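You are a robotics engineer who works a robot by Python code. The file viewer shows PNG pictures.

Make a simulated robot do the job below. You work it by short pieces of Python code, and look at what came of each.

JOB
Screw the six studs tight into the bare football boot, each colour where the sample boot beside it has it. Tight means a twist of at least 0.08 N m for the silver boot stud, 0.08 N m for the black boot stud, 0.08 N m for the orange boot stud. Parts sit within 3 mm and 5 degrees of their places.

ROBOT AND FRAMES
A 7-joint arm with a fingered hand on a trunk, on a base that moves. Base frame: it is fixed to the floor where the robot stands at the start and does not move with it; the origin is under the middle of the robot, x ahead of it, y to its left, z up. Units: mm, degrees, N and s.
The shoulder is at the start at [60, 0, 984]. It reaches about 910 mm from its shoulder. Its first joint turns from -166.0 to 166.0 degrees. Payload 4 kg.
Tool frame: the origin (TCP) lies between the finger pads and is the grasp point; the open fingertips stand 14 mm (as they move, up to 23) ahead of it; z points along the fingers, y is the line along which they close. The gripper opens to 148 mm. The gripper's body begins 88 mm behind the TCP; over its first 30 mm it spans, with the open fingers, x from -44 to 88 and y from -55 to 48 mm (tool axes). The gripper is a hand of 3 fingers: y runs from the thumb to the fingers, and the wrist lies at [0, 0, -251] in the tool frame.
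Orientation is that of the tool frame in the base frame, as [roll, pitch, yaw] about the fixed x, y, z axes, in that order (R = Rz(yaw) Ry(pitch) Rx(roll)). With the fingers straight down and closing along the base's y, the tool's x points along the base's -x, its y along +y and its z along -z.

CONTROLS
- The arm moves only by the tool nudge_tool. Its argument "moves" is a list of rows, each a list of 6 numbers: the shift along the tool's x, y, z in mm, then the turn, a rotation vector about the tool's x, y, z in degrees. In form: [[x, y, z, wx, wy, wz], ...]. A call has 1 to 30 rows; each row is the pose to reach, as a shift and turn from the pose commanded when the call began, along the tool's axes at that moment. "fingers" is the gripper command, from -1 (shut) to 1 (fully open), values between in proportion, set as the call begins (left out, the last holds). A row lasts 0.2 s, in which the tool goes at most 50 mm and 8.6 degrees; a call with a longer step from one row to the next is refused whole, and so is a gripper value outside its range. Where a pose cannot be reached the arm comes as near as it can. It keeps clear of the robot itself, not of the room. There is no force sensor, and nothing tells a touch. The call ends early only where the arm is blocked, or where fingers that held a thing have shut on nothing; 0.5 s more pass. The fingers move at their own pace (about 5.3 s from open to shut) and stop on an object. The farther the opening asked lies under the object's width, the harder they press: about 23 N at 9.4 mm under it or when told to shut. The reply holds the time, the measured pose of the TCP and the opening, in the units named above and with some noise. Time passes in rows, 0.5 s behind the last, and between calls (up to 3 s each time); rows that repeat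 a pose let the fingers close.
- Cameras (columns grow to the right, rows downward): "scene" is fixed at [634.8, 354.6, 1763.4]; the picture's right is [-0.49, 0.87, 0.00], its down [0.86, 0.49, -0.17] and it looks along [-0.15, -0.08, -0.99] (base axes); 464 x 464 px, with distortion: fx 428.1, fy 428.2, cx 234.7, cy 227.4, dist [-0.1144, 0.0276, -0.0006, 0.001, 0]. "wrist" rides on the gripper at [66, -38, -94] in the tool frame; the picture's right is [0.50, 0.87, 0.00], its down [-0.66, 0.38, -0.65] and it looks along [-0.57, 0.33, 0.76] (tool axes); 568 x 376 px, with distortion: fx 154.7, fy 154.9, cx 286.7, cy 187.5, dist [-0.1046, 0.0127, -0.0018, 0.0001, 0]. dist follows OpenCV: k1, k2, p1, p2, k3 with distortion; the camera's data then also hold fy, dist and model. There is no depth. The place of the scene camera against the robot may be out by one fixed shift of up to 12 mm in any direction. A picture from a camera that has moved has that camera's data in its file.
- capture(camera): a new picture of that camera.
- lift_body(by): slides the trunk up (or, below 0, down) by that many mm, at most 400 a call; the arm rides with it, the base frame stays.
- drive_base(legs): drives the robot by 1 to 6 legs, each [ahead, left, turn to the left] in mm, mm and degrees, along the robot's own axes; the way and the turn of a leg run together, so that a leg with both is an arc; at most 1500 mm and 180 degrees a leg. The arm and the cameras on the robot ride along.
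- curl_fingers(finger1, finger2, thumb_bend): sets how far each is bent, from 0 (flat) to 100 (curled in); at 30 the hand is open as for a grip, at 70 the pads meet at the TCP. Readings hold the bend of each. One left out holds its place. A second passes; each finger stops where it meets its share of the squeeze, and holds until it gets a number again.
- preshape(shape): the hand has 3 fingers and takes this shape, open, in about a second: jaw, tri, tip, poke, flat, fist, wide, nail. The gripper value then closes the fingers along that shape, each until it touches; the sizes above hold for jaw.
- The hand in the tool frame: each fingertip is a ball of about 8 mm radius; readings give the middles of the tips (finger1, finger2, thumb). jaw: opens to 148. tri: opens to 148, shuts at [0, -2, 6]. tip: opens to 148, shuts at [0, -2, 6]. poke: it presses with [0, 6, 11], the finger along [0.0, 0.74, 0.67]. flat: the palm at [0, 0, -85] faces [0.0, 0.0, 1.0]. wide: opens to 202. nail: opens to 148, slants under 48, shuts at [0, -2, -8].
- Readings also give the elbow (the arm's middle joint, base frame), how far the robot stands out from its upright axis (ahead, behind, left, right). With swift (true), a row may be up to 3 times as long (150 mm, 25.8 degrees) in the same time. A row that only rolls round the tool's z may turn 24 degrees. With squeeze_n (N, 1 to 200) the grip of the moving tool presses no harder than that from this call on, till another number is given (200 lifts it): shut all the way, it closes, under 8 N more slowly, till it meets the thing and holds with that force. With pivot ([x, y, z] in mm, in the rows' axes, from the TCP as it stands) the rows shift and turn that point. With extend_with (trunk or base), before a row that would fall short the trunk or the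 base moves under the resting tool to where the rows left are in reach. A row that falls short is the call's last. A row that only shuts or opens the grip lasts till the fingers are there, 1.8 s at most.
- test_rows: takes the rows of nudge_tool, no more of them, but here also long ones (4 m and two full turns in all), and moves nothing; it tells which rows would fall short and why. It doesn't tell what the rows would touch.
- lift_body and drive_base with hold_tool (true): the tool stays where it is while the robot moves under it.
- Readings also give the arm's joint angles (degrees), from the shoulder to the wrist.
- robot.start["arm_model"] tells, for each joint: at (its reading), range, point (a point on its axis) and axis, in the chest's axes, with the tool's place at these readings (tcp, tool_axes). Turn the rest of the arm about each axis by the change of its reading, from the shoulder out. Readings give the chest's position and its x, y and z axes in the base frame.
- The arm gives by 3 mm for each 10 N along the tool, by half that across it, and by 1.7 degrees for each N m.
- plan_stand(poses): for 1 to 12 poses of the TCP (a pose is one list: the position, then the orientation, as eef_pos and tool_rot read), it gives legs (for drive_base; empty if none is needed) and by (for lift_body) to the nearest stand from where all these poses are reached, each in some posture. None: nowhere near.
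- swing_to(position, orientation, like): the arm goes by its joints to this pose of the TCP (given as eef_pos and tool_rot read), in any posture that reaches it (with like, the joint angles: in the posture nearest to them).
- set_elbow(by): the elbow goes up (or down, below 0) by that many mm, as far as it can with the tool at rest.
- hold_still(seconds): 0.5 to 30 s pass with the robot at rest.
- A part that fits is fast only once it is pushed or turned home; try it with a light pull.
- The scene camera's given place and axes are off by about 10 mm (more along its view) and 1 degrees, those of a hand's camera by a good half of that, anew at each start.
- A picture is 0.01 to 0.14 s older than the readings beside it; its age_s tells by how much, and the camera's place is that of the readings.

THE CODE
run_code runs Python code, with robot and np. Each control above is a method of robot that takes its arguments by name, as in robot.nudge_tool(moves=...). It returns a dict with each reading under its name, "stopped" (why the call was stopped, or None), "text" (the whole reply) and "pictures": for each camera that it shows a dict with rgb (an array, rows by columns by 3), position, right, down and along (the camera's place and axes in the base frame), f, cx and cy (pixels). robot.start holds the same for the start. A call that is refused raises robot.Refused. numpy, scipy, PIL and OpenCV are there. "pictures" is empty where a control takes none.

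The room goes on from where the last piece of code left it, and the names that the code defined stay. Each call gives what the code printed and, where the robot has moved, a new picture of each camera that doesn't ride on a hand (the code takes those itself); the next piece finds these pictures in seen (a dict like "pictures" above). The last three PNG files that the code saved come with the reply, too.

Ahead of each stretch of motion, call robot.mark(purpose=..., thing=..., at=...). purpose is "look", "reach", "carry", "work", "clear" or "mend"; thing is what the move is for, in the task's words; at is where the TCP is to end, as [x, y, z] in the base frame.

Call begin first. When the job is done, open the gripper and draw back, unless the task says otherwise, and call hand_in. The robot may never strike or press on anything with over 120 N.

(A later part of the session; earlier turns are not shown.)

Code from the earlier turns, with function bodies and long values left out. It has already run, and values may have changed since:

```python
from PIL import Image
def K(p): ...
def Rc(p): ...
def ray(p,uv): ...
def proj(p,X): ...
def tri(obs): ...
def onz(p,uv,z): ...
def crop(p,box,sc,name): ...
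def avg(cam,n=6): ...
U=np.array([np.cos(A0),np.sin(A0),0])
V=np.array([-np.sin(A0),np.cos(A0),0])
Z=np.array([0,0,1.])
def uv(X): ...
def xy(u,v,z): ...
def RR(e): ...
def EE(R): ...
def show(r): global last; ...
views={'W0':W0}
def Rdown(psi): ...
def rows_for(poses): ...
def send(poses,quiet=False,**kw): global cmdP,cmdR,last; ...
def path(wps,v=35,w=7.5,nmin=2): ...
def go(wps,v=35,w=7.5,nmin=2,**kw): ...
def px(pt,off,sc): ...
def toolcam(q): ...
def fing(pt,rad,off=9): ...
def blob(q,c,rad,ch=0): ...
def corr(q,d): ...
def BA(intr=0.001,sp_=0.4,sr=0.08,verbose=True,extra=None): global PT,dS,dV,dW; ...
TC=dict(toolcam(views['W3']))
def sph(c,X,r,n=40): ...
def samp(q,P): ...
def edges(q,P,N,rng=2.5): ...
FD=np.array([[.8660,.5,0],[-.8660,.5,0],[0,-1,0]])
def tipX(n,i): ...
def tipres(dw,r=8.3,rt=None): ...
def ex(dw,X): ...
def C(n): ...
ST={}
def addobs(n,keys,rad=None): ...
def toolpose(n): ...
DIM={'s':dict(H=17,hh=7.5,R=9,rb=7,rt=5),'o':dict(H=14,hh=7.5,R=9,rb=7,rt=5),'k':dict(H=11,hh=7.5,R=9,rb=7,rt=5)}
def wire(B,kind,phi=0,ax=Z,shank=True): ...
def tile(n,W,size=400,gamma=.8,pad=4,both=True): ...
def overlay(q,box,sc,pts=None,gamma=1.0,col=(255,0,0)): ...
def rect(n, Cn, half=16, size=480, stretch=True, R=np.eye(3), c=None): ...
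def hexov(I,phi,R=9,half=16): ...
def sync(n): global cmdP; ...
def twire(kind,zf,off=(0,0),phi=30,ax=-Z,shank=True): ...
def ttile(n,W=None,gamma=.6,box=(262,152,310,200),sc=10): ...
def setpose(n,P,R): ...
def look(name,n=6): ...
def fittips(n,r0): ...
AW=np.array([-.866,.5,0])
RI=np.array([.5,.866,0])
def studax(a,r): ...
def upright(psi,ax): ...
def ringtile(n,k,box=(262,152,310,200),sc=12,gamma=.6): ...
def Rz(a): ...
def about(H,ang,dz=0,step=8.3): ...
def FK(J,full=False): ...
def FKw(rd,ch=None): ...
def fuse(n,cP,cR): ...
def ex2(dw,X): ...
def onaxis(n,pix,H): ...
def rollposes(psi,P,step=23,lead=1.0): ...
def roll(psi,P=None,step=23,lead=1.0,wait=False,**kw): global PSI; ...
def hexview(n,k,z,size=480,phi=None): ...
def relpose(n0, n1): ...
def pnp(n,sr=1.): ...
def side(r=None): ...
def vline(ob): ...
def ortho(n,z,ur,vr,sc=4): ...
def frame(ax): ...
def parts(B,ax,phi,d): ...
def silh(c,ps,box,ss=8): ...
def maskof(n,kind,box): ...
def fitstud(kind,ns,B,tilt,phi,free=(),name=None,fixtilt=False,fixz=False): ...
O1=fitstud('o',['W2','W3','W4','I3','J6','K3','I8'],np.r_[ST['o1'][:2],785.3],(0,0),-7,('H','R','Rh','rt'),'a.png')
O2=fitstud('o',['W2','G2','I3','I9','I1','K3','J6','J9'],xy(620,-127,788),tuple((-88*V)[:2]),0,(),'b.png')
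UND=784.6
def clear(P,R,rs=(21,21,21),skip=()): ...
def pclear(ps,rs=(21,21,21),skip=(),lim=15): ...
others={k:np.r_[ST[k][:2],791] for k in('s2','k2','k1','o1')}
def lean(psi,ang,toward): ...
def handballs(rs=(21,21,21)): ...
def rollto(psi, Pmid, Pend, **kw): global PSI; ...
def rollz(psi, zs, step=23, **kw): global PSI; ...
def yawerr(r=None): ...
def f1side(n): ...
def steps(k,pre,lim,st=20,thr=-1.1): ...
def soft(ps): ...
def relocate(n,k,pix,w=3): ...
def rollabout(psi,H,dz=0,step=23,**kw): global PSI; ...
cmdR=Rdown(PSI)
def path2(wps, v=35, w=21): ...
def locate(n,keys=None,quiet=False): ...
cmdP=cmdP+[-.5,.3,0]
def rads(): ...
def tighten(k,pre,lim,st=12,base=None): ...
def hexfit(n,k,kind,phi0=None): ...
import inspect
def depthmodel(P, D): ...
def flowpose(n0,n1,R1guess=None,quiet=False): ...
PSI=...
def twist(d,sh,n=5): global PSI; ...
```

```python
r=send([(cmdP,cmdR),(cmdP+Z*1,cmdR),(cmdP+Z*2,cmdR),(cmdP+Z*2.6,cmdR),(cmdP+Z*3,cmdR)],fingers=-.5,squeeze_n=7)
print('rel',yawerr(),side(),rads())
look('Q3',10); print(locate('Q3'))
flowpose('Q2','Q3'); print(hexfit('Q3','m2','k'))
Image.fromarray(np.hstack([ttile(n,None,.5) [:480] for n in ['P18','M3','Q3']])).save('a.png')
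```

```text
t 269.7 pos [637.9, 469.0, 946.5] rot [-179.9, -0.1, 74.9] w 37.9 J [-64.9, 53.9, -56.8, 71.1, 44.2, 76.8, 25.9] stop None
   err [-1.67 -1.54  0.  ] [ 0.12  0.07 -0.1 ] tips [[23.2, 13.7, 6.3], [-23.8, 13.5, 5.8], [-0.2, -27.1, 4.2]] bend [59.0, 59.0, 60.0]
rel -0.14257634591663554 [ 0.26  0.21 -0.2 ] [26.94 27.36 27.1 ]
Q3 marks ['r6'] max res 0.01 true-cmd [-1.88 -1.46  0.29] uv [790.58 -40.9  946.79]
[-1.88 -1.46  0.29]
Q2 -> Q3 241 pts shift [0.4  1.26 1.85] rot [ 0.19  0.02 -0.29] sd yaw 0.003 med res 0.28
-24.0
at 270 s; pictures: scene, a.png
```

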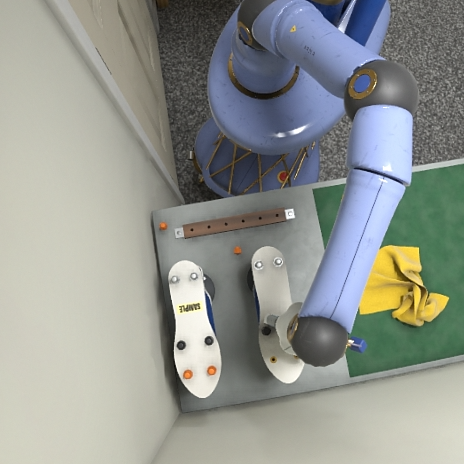

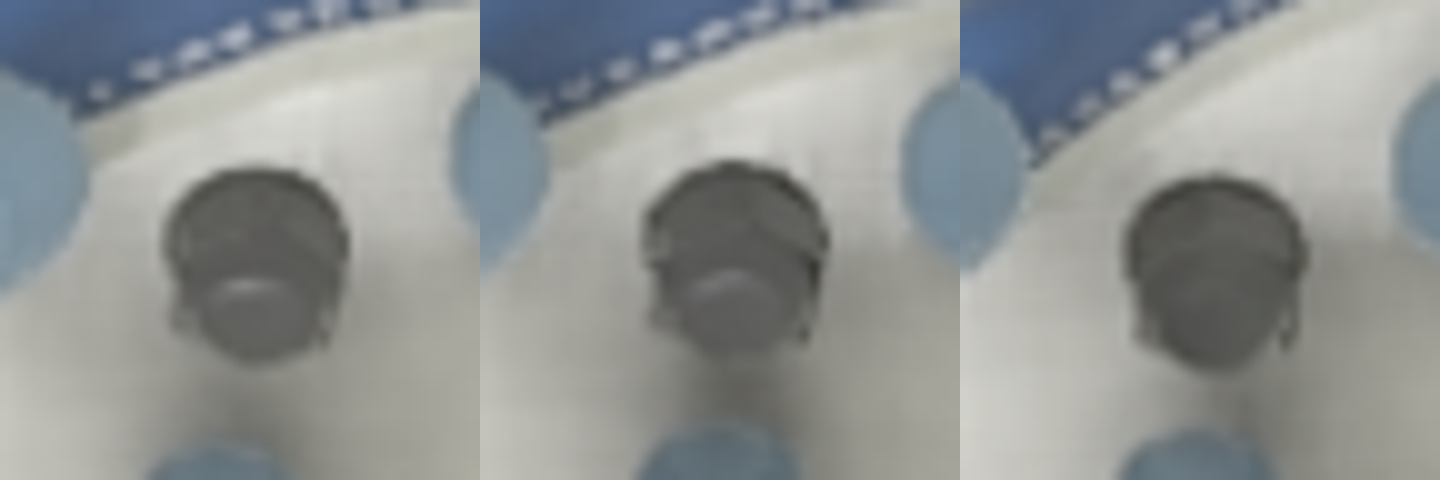

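```python
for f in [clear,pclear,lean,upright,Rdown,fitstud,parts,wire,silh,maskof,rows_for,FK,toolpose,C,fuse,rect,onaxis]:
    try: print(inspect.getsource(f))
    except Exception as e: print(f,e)
print('O1',O1,'\nO2',O2,'\nDIM',DIM,'\nFD',FD,'\nAW',AW,'\nRI',RI,'\nTC',TC,'\nothers',{k:uv(np.array(v)) for k,v in others.items()},'\nST',ST)
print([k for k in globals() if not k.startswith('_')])
```

```text
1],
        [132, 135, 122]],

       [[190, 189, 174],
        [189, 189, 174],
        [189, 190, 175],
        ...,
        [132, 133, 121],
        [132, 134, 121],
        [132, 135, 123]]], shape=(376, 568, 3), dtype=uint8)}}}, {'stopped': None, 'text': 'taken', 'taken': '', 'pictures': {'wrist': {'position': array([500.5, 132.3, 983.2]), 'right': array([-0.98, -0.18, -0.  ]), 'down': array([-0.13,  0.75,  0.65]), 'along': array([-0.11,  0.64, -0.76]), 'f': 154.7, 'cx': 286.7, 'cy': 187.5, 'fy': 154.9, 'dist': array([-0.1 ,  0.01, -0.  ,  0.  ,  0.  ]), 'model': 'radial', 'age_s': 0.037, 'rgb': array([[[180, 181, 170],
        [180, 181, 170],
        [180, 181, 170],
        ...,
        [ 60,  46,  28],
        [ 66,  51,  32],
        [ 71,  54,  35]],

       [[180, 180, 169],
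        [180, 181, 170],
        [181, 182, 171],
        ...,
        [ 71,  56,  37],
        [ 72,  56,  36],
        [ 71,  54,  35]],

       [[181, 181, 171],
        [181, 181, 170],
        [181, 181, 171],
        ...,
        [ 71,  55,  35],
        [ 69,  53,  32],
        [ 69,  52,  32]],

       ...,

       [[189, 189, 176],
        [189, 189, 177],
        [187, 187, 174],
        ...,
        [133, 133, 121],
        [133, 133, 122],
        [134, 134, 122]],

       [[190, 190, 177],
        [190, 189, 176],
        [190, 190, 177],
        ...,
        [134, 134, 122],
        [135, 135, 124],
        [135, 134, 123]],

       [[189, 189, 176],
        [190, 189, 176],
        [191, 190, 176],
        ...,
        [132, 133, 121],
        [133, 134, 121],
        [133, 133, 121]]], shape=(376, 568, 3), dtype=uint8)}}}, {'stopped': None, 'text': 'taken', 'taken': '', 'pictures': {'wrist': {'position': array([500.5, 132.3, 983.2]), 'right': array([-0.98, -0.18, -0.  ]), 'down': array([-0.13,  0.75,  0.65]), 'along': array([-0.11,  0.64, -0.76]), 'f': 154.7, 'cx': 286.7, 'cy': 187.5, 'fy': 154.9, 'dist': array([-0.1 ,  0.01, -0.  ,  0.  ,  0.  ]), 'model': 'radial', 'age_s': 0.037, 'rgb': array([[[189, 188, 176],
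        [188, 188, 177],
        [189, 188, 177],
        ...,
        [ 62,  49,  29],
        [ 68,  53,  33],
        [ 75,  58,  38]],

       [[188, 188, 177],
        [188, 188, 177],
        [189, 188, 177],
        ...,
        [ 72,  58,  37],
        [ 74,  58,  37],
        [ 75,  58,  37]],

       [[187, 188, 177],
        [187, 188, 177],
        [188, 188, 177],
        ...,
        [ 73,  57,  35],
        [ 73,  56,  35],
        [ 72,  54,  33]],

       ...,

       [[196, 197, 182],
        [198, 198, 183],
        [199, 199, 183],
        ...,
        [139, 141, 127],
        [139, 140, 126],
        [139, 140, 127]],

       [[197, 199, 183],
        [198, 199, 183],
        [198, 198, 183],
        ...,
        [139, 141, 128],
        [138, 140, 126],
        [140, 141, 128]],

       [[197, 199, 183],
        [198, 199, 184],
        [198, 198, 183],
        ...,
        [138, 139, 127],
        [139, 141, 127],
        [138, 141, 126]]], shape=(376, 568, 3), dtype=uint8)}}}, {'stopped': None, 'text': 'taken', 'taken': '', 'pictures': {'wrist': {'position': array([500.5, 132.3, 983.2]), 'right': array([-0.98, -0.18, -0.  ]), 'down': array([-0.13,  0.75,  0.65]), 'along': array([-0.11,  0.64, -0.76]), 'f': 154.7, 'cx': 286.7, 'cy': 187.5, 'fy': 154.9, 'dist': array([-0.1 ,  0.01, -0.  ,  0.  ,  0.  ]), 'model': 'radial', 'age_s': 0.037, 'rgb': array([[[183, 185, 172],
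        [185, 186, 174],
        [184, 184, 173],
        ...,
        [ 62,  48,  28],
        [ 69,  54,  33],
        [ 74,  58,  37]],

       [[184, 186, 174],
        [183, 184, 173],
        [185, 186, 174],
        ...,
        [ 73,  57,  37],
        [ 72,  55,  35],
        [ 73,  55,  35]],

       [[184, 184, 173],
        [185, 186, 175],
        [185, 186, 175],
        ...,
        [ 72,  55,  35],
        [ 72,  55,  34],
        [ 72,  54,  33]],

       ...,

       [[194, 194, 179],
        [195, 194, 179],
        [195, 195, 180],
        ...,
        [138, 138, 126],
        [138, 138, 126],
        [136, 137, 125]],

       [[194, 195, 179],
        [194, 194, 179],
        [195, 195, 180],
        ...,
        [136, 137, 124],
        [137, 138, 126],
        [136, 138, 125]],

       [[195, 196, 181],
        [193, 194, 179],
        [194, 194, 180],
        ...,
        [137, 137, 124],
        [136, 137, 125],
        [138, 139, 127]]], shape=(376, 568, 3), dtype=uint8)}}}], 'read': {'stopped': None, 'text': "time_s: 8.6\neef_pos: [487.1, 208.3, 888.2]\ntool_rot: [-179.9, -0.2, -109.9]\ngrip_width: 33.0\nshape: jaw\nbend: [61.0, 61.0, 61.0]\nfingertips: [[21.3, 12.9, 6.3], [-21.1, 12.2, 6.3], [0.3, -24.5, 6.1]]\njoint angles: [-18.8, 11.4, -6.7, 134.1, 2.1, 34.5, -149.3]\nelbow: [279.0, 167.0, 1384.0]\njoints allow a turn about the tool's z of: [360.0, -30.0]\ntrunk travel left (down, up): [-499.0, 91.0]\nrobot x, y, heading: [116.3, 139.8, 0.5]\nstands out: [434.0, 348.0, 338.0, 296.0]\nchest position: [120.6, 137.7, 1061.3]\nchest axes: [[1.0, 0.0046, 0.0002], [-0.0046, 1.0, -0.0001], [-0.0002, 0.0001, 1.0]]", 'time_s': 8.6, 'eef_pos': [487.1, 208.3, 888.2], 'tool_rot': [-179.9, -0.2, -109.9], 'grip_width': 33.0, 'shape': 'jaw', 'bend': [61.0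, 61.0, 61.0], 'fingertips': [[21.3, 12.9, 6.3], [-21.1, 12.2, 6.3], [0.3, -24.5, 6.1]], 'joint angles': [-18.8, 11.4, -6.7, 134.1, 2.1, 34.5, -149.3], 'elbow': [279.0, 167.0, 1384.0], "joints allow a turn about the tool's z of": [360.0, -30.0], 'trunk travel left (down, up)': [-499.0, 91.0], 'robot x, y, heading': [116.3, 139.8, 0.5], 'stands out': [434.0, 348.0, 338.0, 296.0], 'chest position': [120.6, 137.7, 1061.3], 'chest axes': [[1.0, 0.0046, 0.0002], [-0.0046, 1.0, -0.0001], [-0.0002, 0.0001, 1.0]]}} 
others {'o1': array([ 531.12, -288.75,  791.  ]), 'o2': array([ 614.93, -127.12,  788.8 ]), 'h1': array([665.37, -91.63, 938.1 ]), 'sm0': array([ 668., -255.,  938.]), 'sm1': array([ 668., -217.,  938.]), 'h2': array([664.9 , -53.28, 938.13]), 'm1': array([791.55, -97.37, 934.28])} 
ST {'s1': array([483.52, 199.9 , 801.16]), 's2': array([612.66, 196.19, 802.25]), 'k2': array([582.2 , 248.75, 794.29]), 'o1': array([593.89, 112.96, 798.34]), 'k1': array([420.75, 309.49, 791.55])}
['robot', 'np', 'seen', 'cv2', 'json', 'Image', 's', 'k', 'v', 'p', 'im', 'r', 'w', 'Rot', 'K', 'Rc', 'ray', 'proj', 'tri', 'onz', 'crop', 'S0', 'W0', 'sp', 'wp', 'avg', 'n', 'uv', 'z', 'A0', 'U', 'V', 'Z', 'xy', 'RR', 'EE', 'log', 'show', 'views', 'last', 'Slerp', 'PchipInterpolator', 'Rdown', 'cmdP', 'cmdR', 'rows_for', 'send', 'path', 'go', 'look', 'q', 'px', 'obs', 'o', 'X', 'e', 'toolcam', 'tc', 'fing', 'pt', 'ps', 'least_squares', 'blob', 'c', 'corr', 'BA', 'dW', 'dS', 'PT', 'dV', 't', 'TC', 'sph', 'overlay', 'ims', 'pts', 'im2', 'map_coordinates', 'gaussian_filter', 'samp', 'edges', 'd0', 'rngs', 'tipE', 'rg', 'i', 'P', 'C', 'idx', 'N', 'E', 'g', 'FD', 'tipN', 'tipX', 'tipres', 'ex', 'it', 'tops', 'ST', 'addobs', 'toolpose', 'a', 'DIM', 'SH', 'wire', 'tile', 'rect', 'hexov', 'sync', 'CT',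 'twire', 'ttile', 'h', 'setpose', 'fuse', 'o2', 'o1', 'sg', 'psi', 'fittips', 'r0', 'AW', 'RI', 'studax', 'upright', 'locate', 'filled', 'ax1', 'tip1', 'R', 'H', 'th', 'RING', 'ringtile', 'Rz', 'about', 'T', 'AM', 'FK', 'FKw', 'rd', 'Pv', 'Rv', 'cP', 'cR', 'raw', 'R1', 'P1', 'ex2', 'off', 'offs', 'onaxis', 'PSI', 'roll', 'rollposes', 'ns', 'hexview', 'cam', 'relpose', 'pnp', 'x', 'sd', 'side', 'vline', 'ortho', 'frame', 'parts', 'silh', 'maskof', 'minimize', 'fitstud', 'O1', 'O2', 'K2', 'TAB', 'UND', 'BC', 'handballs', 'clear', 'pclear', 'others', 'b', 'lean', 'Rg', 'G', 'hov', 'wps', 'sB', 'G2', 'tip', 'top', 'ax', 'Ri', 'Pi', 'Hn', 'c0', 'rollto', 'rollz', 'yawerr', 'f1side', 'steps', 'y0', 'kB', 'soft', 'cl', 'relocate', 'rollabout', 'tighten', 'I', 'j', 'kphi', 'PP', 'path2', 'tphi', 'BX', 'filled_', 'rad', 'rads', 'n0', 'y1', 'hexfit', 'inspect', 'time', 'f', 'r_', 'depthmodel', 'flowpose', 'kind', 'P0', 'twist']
at 270 s; pictures: none, as the robot has not moved
```

```python
others['m2']=PT['m2']+Z*5
def vis(B):
    out=[]
    for n,q in views.items():
        if 'flt' not in q or q['flt'].shape[1]!=568: continue
        try: c=C(n)
        except Exception: continue
        cc=(B-c['position'])@Rc(c)
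        if cc[2]<10 or np.hypot(cc[0],cc[1])/cc[2]>2.4: continue
        p=proj(c,B)[0]
        if 10<p[0]<558 and 10<p[1]<366:
            col=q['flt'][int(p[1]),int(p[0])]
            if col[0]>1.6*col[2]: out.append((round(cc[2]),round(np.linalg.norm(cc)),n))
    return sorted(out)
v1=vis(O1[0]+Z*6); v2=vis(O2[0]+O2[1]*6); print(v1[:16]); print(v2[:16])
Image.fromarray(np.hstack([tile(n,wire(O2[0],'o',O2[2],O2[1]),240,pad=8) for _,_,n in v2[:7]])).save('a.png')
Image.fromarray(np.hstack([tile(n,wire(O1[0],'o',-10,Z),240,pad=8) for _,_,n in v1[:7]])).save('b.png')
```

```text
[(69, 144, 'W5'), (97, 173, 'W4'), (107, 172, 'N2'), (108, 176, 'G1'), (108, 176, 'W6'), (109, 172, 'N1'), (123, 188, 'N0'), (130, 157, 'L2'), (131, 157, 'L1'), (136, 222, 'W3'), (136, 297, 'P2'), (137, 296, 'P3'), (137, 296, 'P4'), (137, 296, 'P5'), (154, 348, 'L11'), (155, 179, 'L0')]
[(102, 147, 'L2'), (103, 147, 'L1'), (126, 174, 'L0'), (177, 253, 'L5'), (181, 311, 'P10'), (185, 314, 'P9'), (194, 323, 'P7'), (194, 323, 'P8'), (197, 261, 'L12_234'), (197, 263, 'L4'), (204, 265, 'L12_214'), (204, 273, 'L3'), (209, 267, 'L9'), (209, 270, 'L8'), (211, 318, 'P15'), (214, 230, 'G1')]
at 270 s; pictures: a.png, b.png
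```

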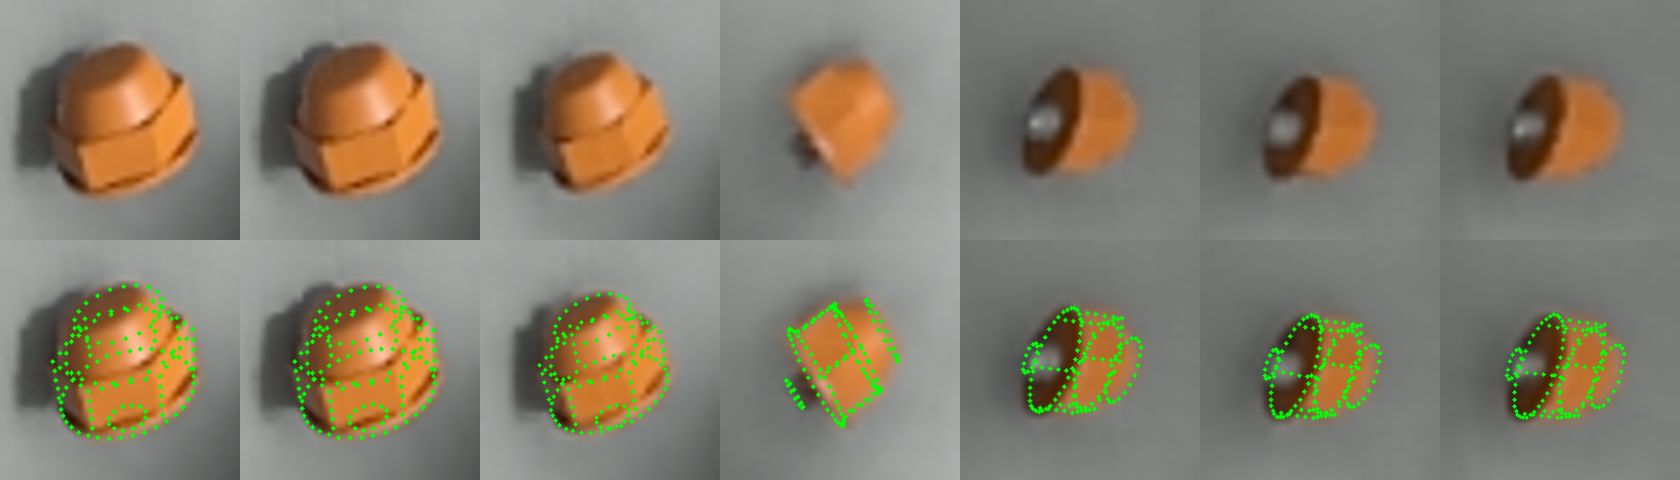

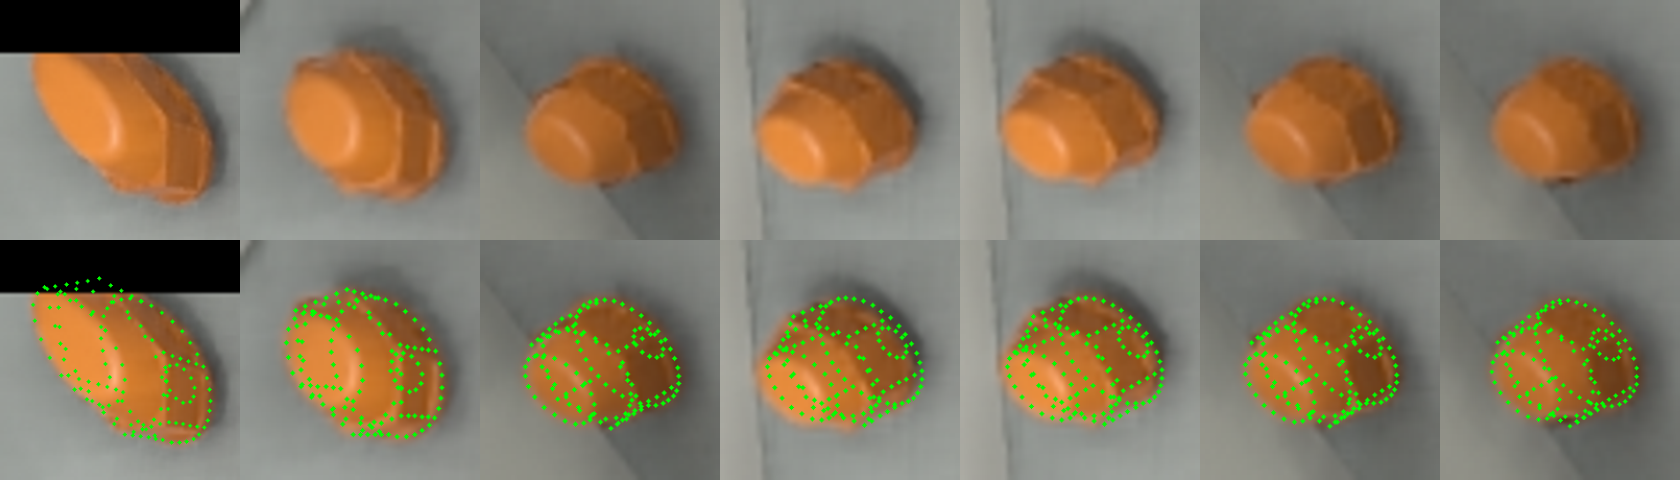

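```python
def tiltof(ax):
    k=np.cross(Z,ax); s=np.linalg.norm(k); return (k/s*np.degrees(np.arctan2(s,ax[2])))[:2]
O2n=fitstud('o',['L2','L1','L0','L5','P10','P7','G1','L12_234','L9'],O2[0],tiltof(O2[1]),O2[2],free=('H','R','Rh','hh','rt'),name='a.png')
O1n=fitstud('o',['L1','W4','N2','G1','N0','L0','L2','W6','N1'],O1[0],(0,0),-10,free=('H','R','Rh','hh','rt'),name='b.png',fixtilt=True)
e1,e2,ax=frame(O2n[1]); print([np.round(uv(np.cos(np.radians(O2n[2]+60*k))*e1+np.sin(np.radians(O2n[2]+60*k))*e2),2) for k in range(3)])
```

```text
o cost 47.3 B [ 619.92 -127.3   788.47] ax [-1.    0.06  0.06] tilt 86.3 phi -15.1 {'H': 14.36, 'R': 8.58, 'Rh': 8.55, 'hh': 8.73, 'rt': 5.13}
o cost 53.7 B [ 530.54 -289.45  783.96] ax [0. 0. 1.] tilt 0.0 phi -16.5 {'H': 15.26, 'R': 8.87, 'Rh': 8.6, 'hh': 9.39, 'rt': 5.19}
[array([-0.07, -0.98, -0.17]), array([ 0.01, -0.65,  0.76]), array([0.08, 0.34, 0.94])]
at 270 s; pictures: a.png, b.png
```

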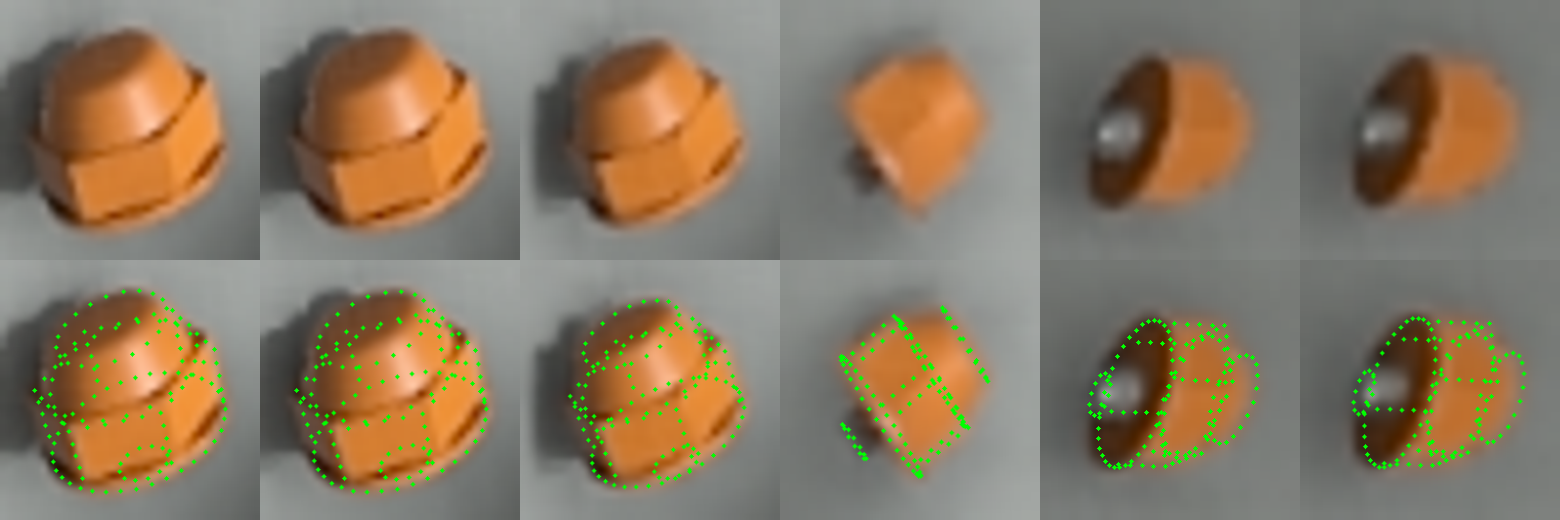

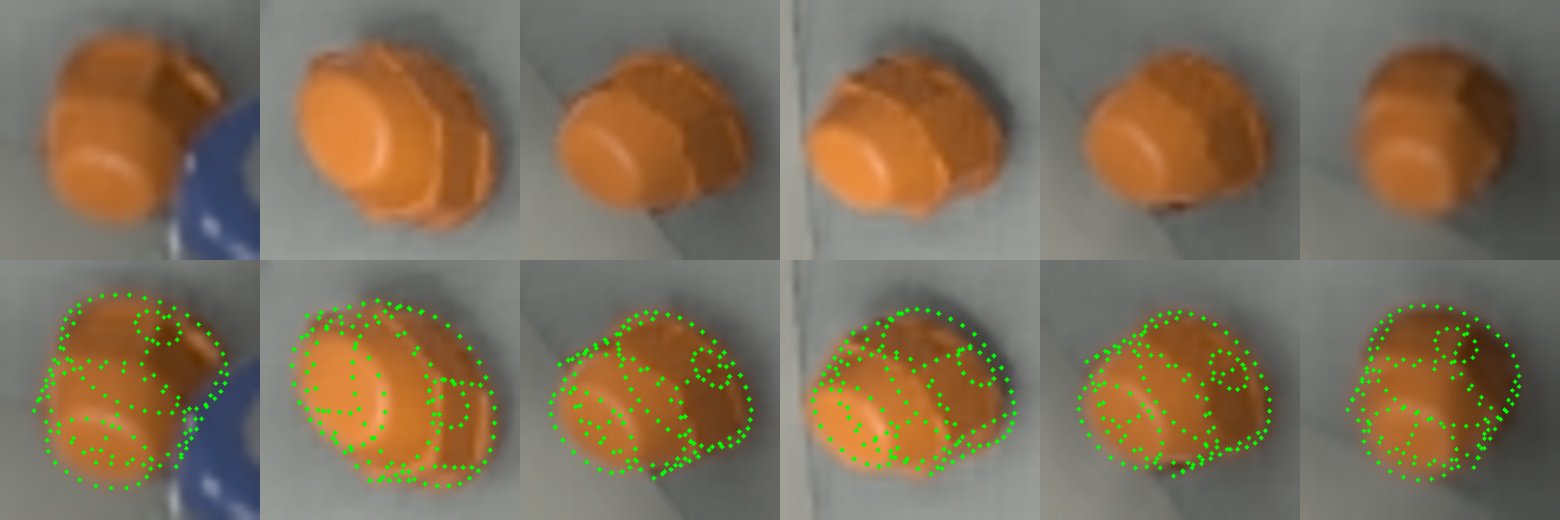

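```python
PY=np.array([0,8.7,7.5])   # pinch point of finger1+finger2 in the tool frame
def azv(a): return np.array([np.cos(np.radians(a)),np.sin(np.radians(a)),0])
def pinchpose(X,R): return X-R@PY,R
oB=xy(530.6,-289.2,UND)
for psi in (39,43,47):
  for th in (8,10,12):
    R=lean(psi,th,azv(psi+90)); P,_=pinchpose(oB+Z*8,R)
    print(psi,th,uv(P),{k:v for k,v in clear(P,R,(23,23,13),('o1',)).items() if v<25})
R1_=lean(45,10,azv(135)); G1_,_=pinchpose(oB+Z*8,R1_)
wps=[(cmdP+Z*32-U*8,cmdR),(xy(670,-125,992),Rdown(62)),(xy(545,-235,955),lean(50,6,azv(135))),(G1_+Z*40+V*12,R1_)]
ps=soft(path(wps,v=42)); print(len(ps),pclear(ps,(25,25,25),lim=30))
print(robot.test_rows(moves=rows_for(ps+[(G1_,R1_)]))['text'])
# lying stud
ax2=O2n[1]; az2=np.degrees(np.arctan2(ax2[1],ax2[0])); X2=O2n[0]+ax2*5.5; print(az2,uv(X2))
for th in (40,45,50):
    R=lean(az2+90,th,azv(az2)); P,_=pinchpose(X2+Z*.5,R)
    print(th,uv(P),{k:v for k,v in clear(P,R,(23,23,23),('o2',)).items() if v<25})
    print(robot.plan_stand(poses=[list(P)+list(EE(R))])['text'])
```

```text
39 8 [ 530.65 -279.54  798.82] {'side': 2.2, 'table': 1.7, 'rack': 9.1, 'sample': 15.0}
39 10 [ 530.65 -279.33  798.48] {'side': 5.7, 'table': 0.9, 'rack': 8.2, 'sample': 15.8}
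39 12 [ 530.65 -279.13  798.13] {'side': 9.2, 'table': 0.2, 'rack': 7.1, 'sample': 16.8}
43 8 [ 529.98 -279.56  798.82] {'side': 2.2, 'table': 1.7, 'rack': 9.7, 'sample': 20.8}
43 10 [ 529.96 -279.35  798.48] {'side': 5.7, 'table': 0.9, 'rack': 8.8, 'sample': 22.1}
43 12 [ 529.95 -279.15  798.13] {'side': 8.3, 'table': 0.2, 'rack': 7.8, 'sample': 23.4}
47 8 [ 529.31 -279.63  798.82] {'side': 1.8, 'table': 1.7, 'rack': 10.6}
47 10 [ 529.28 -279.42  798.48] {'side': 3.5, 'table': 0.9, 'rack': 9.8}
47 12 [ 529.25 -279.22  798.13] {'side': 5.2, 'table': 0.2, 'rack': 8.9}
17 {'side': 16.5, 'rack': 27.9, 'boot': 8.0, 'o1': 28.6, 'h1': 27.5, 'm1': 15.9, 'm2': 5.8}
every row is in reach
fingertips at the last pose, as now bent (base frame): [[612.0, 125.0, 794.0], [577.0, 92.0, 794.0], [567.0, 137.0, 788.0]]
-143.98131924133773 [ 614.44 -126.99  788.82]
40 [ 616.28 -127.09  800.66] {'table': -0.4, 'rack': 11.2, 'boot': 22.1}
legs: []
by: 0.0
45 [ 615.28 -127.04  800.78] {'table': -0.6, 'rack': 7.7, 'boot': 23.7}
legs: [[0.0, -75.0, 0.0]]
by: 0.0
50 [ 614.28 -126.98  800.81] {'table': -0.7, 'rack': 3.7}
legs: [[-75.0, 0.0, 0.0]]
by: 0.0
at 270 s; pictures: scene
```

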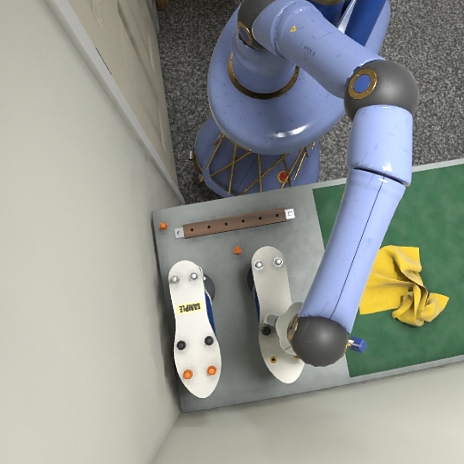

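```python
R1_=lean(43,11,azv(133)); G1_,_=pinchpose(oB+Z*8.3,R1_)
wps=[(cmdP+Z*32-U*3,cmdR),(xy(670,-125,992),Rdown(62)),(xy(545,-235,955),lean(50,7,azv(133))),(G1_+Z*30+V*6,R1_)]
ps=soft(path(wps,v=40)); print(len(ps),pclear(ps,(24,24,24),lim=30))
robot.mark(purpose='reach',thing='orange boot stud',at=list(G1_))
r=send(ps,fingers=-.6,squeeze_n=4); PSI=43
look('R0',10); print(locate('R0'))
Image.fromarray(overlay(views['R0'],(0,0,568,376),2,None,.8)).save('a.png')
Image.fromarray(tile('R0',wire(oB,'o',-13,Z),400,pad=8)).save('b.png')
```

```text
18 {'side': 13.2, 'table': 28.8, 'rack': 18.7, 'sample': 24.9, 'boot': 7.9, 'o1': 19.4, 'h1': 27.7, 'm1': 16.0, 'm2': 4.6}
t 273.6 pos [582.7, 124.5, 829.0] rot [169.4, 0.1, 43.0] w 28.9 J [-49.6, 43.4, -56.7, 124.8, 55.8, 32.9, 1.9] stop None
   err [-0.47  0.29  0.4 ] [ 0.22  0.35 -0.  ] tips [[20.2, 11.1, 6.3], [-19.6, 11.7, 5.7], [-0.1, -22.4, 6.3]] bend [62.0, 62.0, 62.0]
R0 marks ['r1', 'r2', 'r3'] max res 0.10 true-cmd [-1.34 -0.03 -0.58] uv [ 528.9  -272.42  828.02]
[-1.34 -0.03 -0.58]
at 274 s; pictures: scene, a.png, b.png
```

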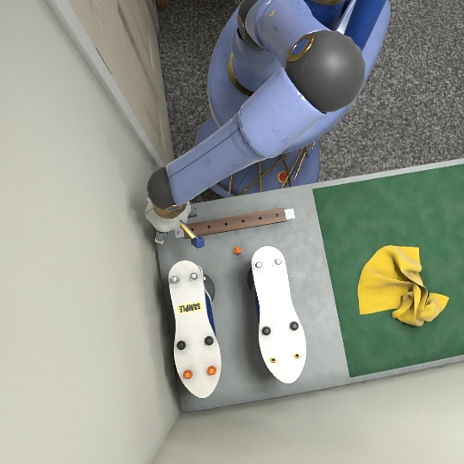

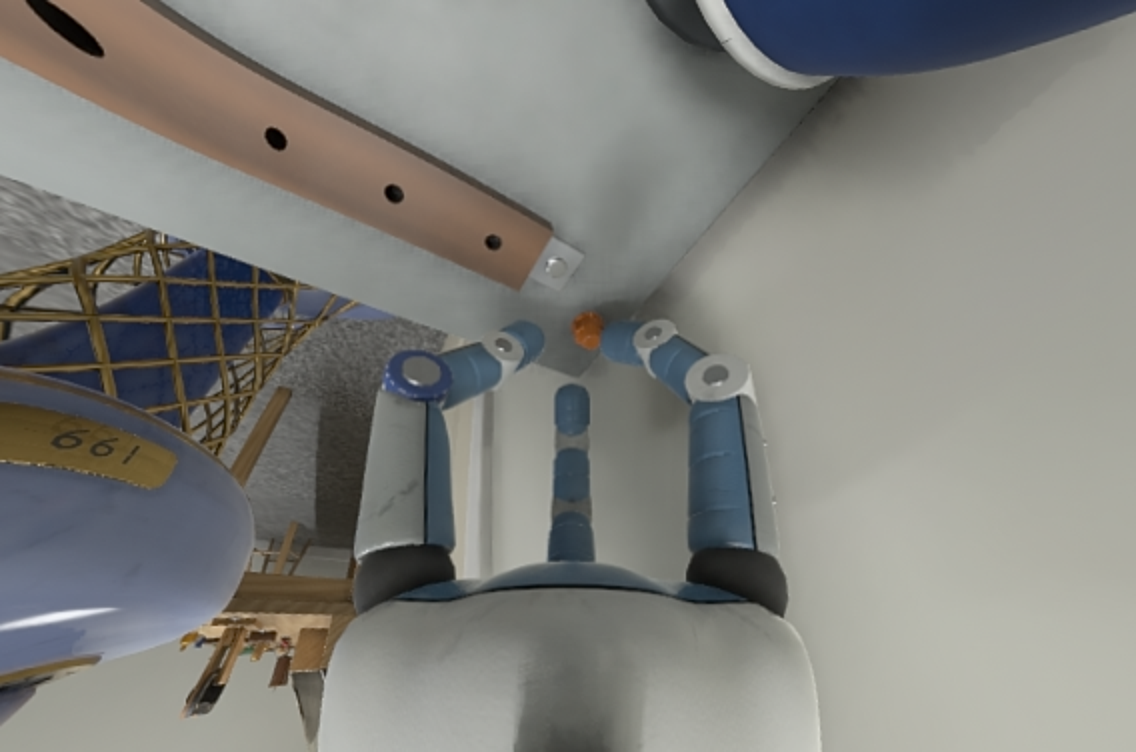

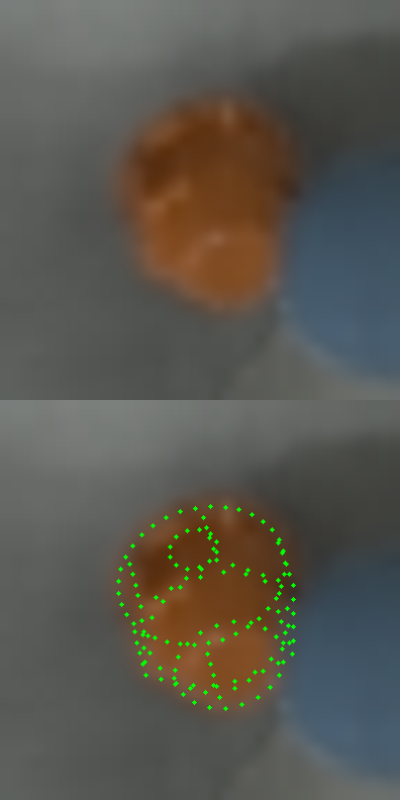

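```python
DIM['o'].update(H=14.3,R=8.65,Rh=8.5,rt=5.15)
o_=fitstud('o',['R0','W4','N2','G1','N0','L0','W6','N1'],oB,(0,0),-13,fixtilt=True,fixz=True)
o__=fitstud('o',['R0'],oB,(0,0),-13,fixtilt=True,fixz=True)
oB=(o_[0]+o__[0])/2
def curl(**kw):
    r=robot.curl_fingers(**kw); show(r); print('   tips',r['fingertips'],'bend',r['bend'],'rads',rads()); return r
r=curl(thumb_bend=67)
e=np.array([-1.0,0,-.2])
G1_,_=pinchpose(oB+Z*8.3,R1_)
ps=soft(path([(G1_-e+Z*12,R1_),(G1_-e,R1_)],v=9)); print(len(ps),pclear(ps,(23,23,14),('o1',)))
r=send(ps)
look('R1',10); print(locate('R1'))
P,R=toolpose('R1'); print('pinch pt',uv(P+R@PY),'stud',uv(oB))
Image.fromarray(tile('R1',wire(oB,'o',-13,Z),500,pad=22)).save('b.png')
```

```text
code42:13: RuntimeWarning: invalid value encountered in cast
  P=((proj(c,W)-box[:2]+.5)*ss-.5)*16; cv2.fillConvexPoly(M,cv2.convexHull(P.round().astype(np.int32)),255,cv2.LINE_8,4)
o cost 57.7 B [ 530.46 -289.3   784.6 ] ax [0. 0. 1.] tilt 0.0 phi -16.9 {}
o cost 3.3 B [ 530.8  -288.85  784.6 ] ax [0. 0. 1.] tilt 0.0 phi -16.8 {}
t 274.8 pos [582.8, 124.5, 829.3] rot [169.4, 0.0, 43.0] w 17.6 J [-49.6, 43.4, -56.8, 124.8, 55.8, 32.9, 1.9] stop None
   tips [[20.2, 11.1, 6.3], [-19.6, 11.7, 5.7], [0.4, -15.2, 6.7]] bend [62.0, 62.0, 67.0] rads [23.05 22.83 15.21]
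6 {'side': 6.9, 'table': 0.9, 'rack': 8.0}
t 276.5 pos [584.8, 119.1, 799.7] rot [169.4, 0.0, 43.0] w 16.9 J [-44.8, 46.4, -51.4, 124.2, 61.6, 29.7, -3.1] stop None
   err [-3.11 -0.58  0.9 ] [ 0.29  0.27 -0.  ] tips [[20.2, 11.1, 6.3], [-19.6, 11.7, 5.7], [0.3, -13.8, 5.7]] bend [62.0, 62.0, 67.0]
R1 marks ['r1', 'r2', 'r3'] max res 0.11 true-cmd [-2.98 -0.84 -0.79] uv [ 527.92 -278.52  798.01]
[-2.98 -0.84 -0.79]
pinch pt [ 528.56 -288.44  792.25] stud [ 530.63 -289.07  784.6 ]
at 276 s; pictures: scene, b.png
```

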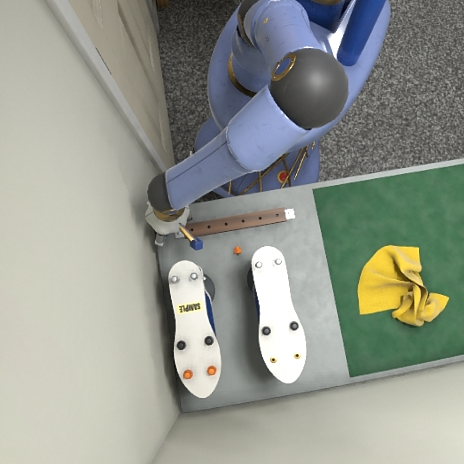

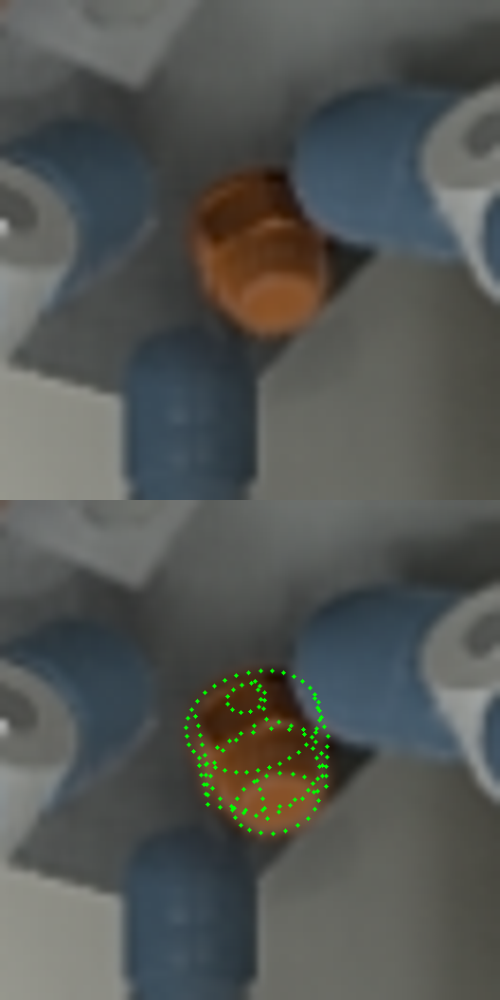

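```python
d=U*2.0-V*.6+Z*.4
r=send([(cmdP+d*.6,cmdR),(cmdP+d,cmdR)])
look('R2',10); print(locate('R2'))
P,R=toolpose('R2'); print('pinch pt',uv(P+R@PY),'stud',uv(oB))
Image.fromarray(tile('R2',wire(oB,'o',-15,Z),500,pad=22)).save('b.png')
```

```text
t 277.2 pos [587.3, 122.0, 798.7] rot [169.4, 0.1, 43.0] w 16.9 J [-45.1, 46.7, -51.7, 123.6, 61.3, 30.2, -2.5] stop None
   err [-2.54  1.51 -0.5 ] [ 0.22  0.35 -0.  ] tips [[20.2, 11.1, 6.3], [-19.6, 11.7, 5.7], [0.3, -13.8, 5.7]] bend [62.0, 62.0, 67.0]
R2 marks ['r1', 'r2', 'r3'] max res 0.08 true-cmd [-2.32  0.   -0.74] uv [ 530.96 -278.88  798.46]
[-2.32  0.   -0.74]
pinch pt [ 531.61 -288.8   792.7 ] stud [ 530.63 -289.07  784.6 ]
at 277 s; pictures: scene, b.png
```

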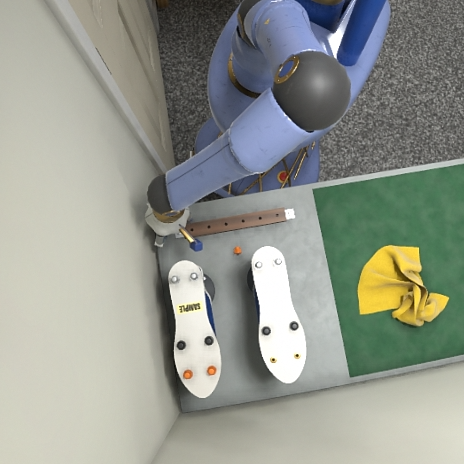

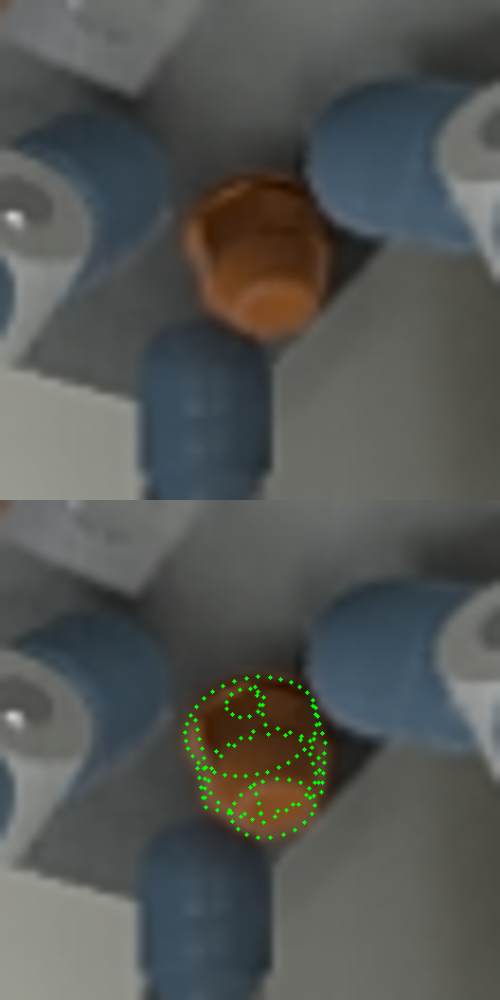

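```python
o__=fitstud('o',['R2'],oB,(0,0),-15,fixtilt=True,fixz=True)
P,R=toolpose('R2'); off=(o__[0]+Z*8-P)@R-PY; print('stud in tool rel pinch',off)
if abs(off[0])<1.1 and abs(off[1])<1.5:
    r=curl(finger1=68,finger2=68)
    look('R3',10); print(locate('R3')); print(side())
    Image.fromarray(np.hstack([tile(n,wire(oB,'o',-15,Z),500,pad=22) for n in('R2','R3')])).save('b.png')
```

```text
o cost 6.3 B [ 530.94 -289.15  784.6 ] ax [0. 0. 1.] tilt 0.0 phi -23.6 {}
stud in tool rel pinch [-0.7   0.28  0.16]
t 278.1 pos [587.3, 122.1, 798.7] rot [169.4, 0.0, 43.0] w 14.3 J [-45.1, 46.7, -51.6, 123.6, 61.3, 30.2, -2.5] stop None
   tips [[17.6, 10.4, 5.7], [-17.9, 10.0, 6.3], [0.3, -13.8, 5.7]] bend [64.0, 63.0, 67.0] rads [20.44 20.5  13.8 ]
R3 marks ['r1', 'r2'] max res 0.03 true-cmd [-2.27  0.07 -0.66] uv [ 531.05 -278.86  798.54]
[-2.27  0.07 -0.66]
[0.21 0.29 0.3 ]
at 278 s; pictures: scene, b.png
```

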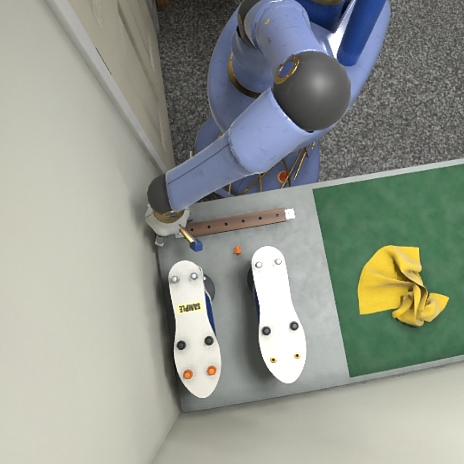

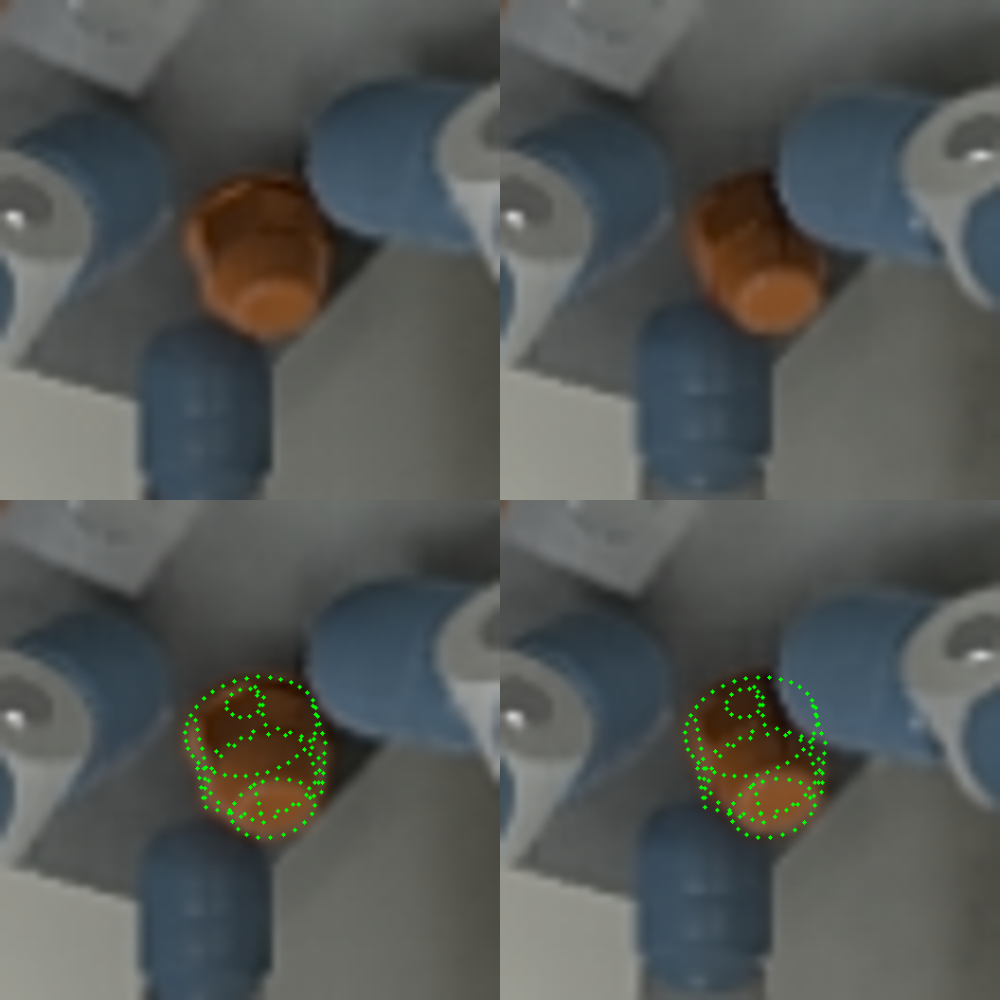

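```python
r=robot.hold_still(seconds=.5); show(r); print(r['fingertips'],r['bend'],rads(),side())
look('R4',10); print(locate('R4'))
Image.fromarray(np.hstack([tile(n,wire(oB,'o',-15,Z),500,pad=22,gamma=.6) for n in('R2','R3','R4')])).save('b.png')
```

```text
t 278.8 pos [587.3, 122.0, 798.9] rot [169.4, 0.0, 43.0] w 12.8 J [-45.1, 46.7, -51.7, 123.6, 61.3, 30.2, -2.5] stop None
[[15.9, 9.0, 7.1], [-15.6, 9.7, 7.2], [0.3, -13.8, 5.7]] [64.0, 64.0, 67.0] [18.27 18.37 13.8 ] [-0.16 -0.6   0.3 ]
R4 marks ['r1', 'r2', 'r3'] max res 0.07 true-cmd [-2.31 -0.01 -0.61] uv [ 530.96 -278.9   798.59]
[-2.31 -0.01 -0.61]
at 279 s; pictures: scene, b.png
```

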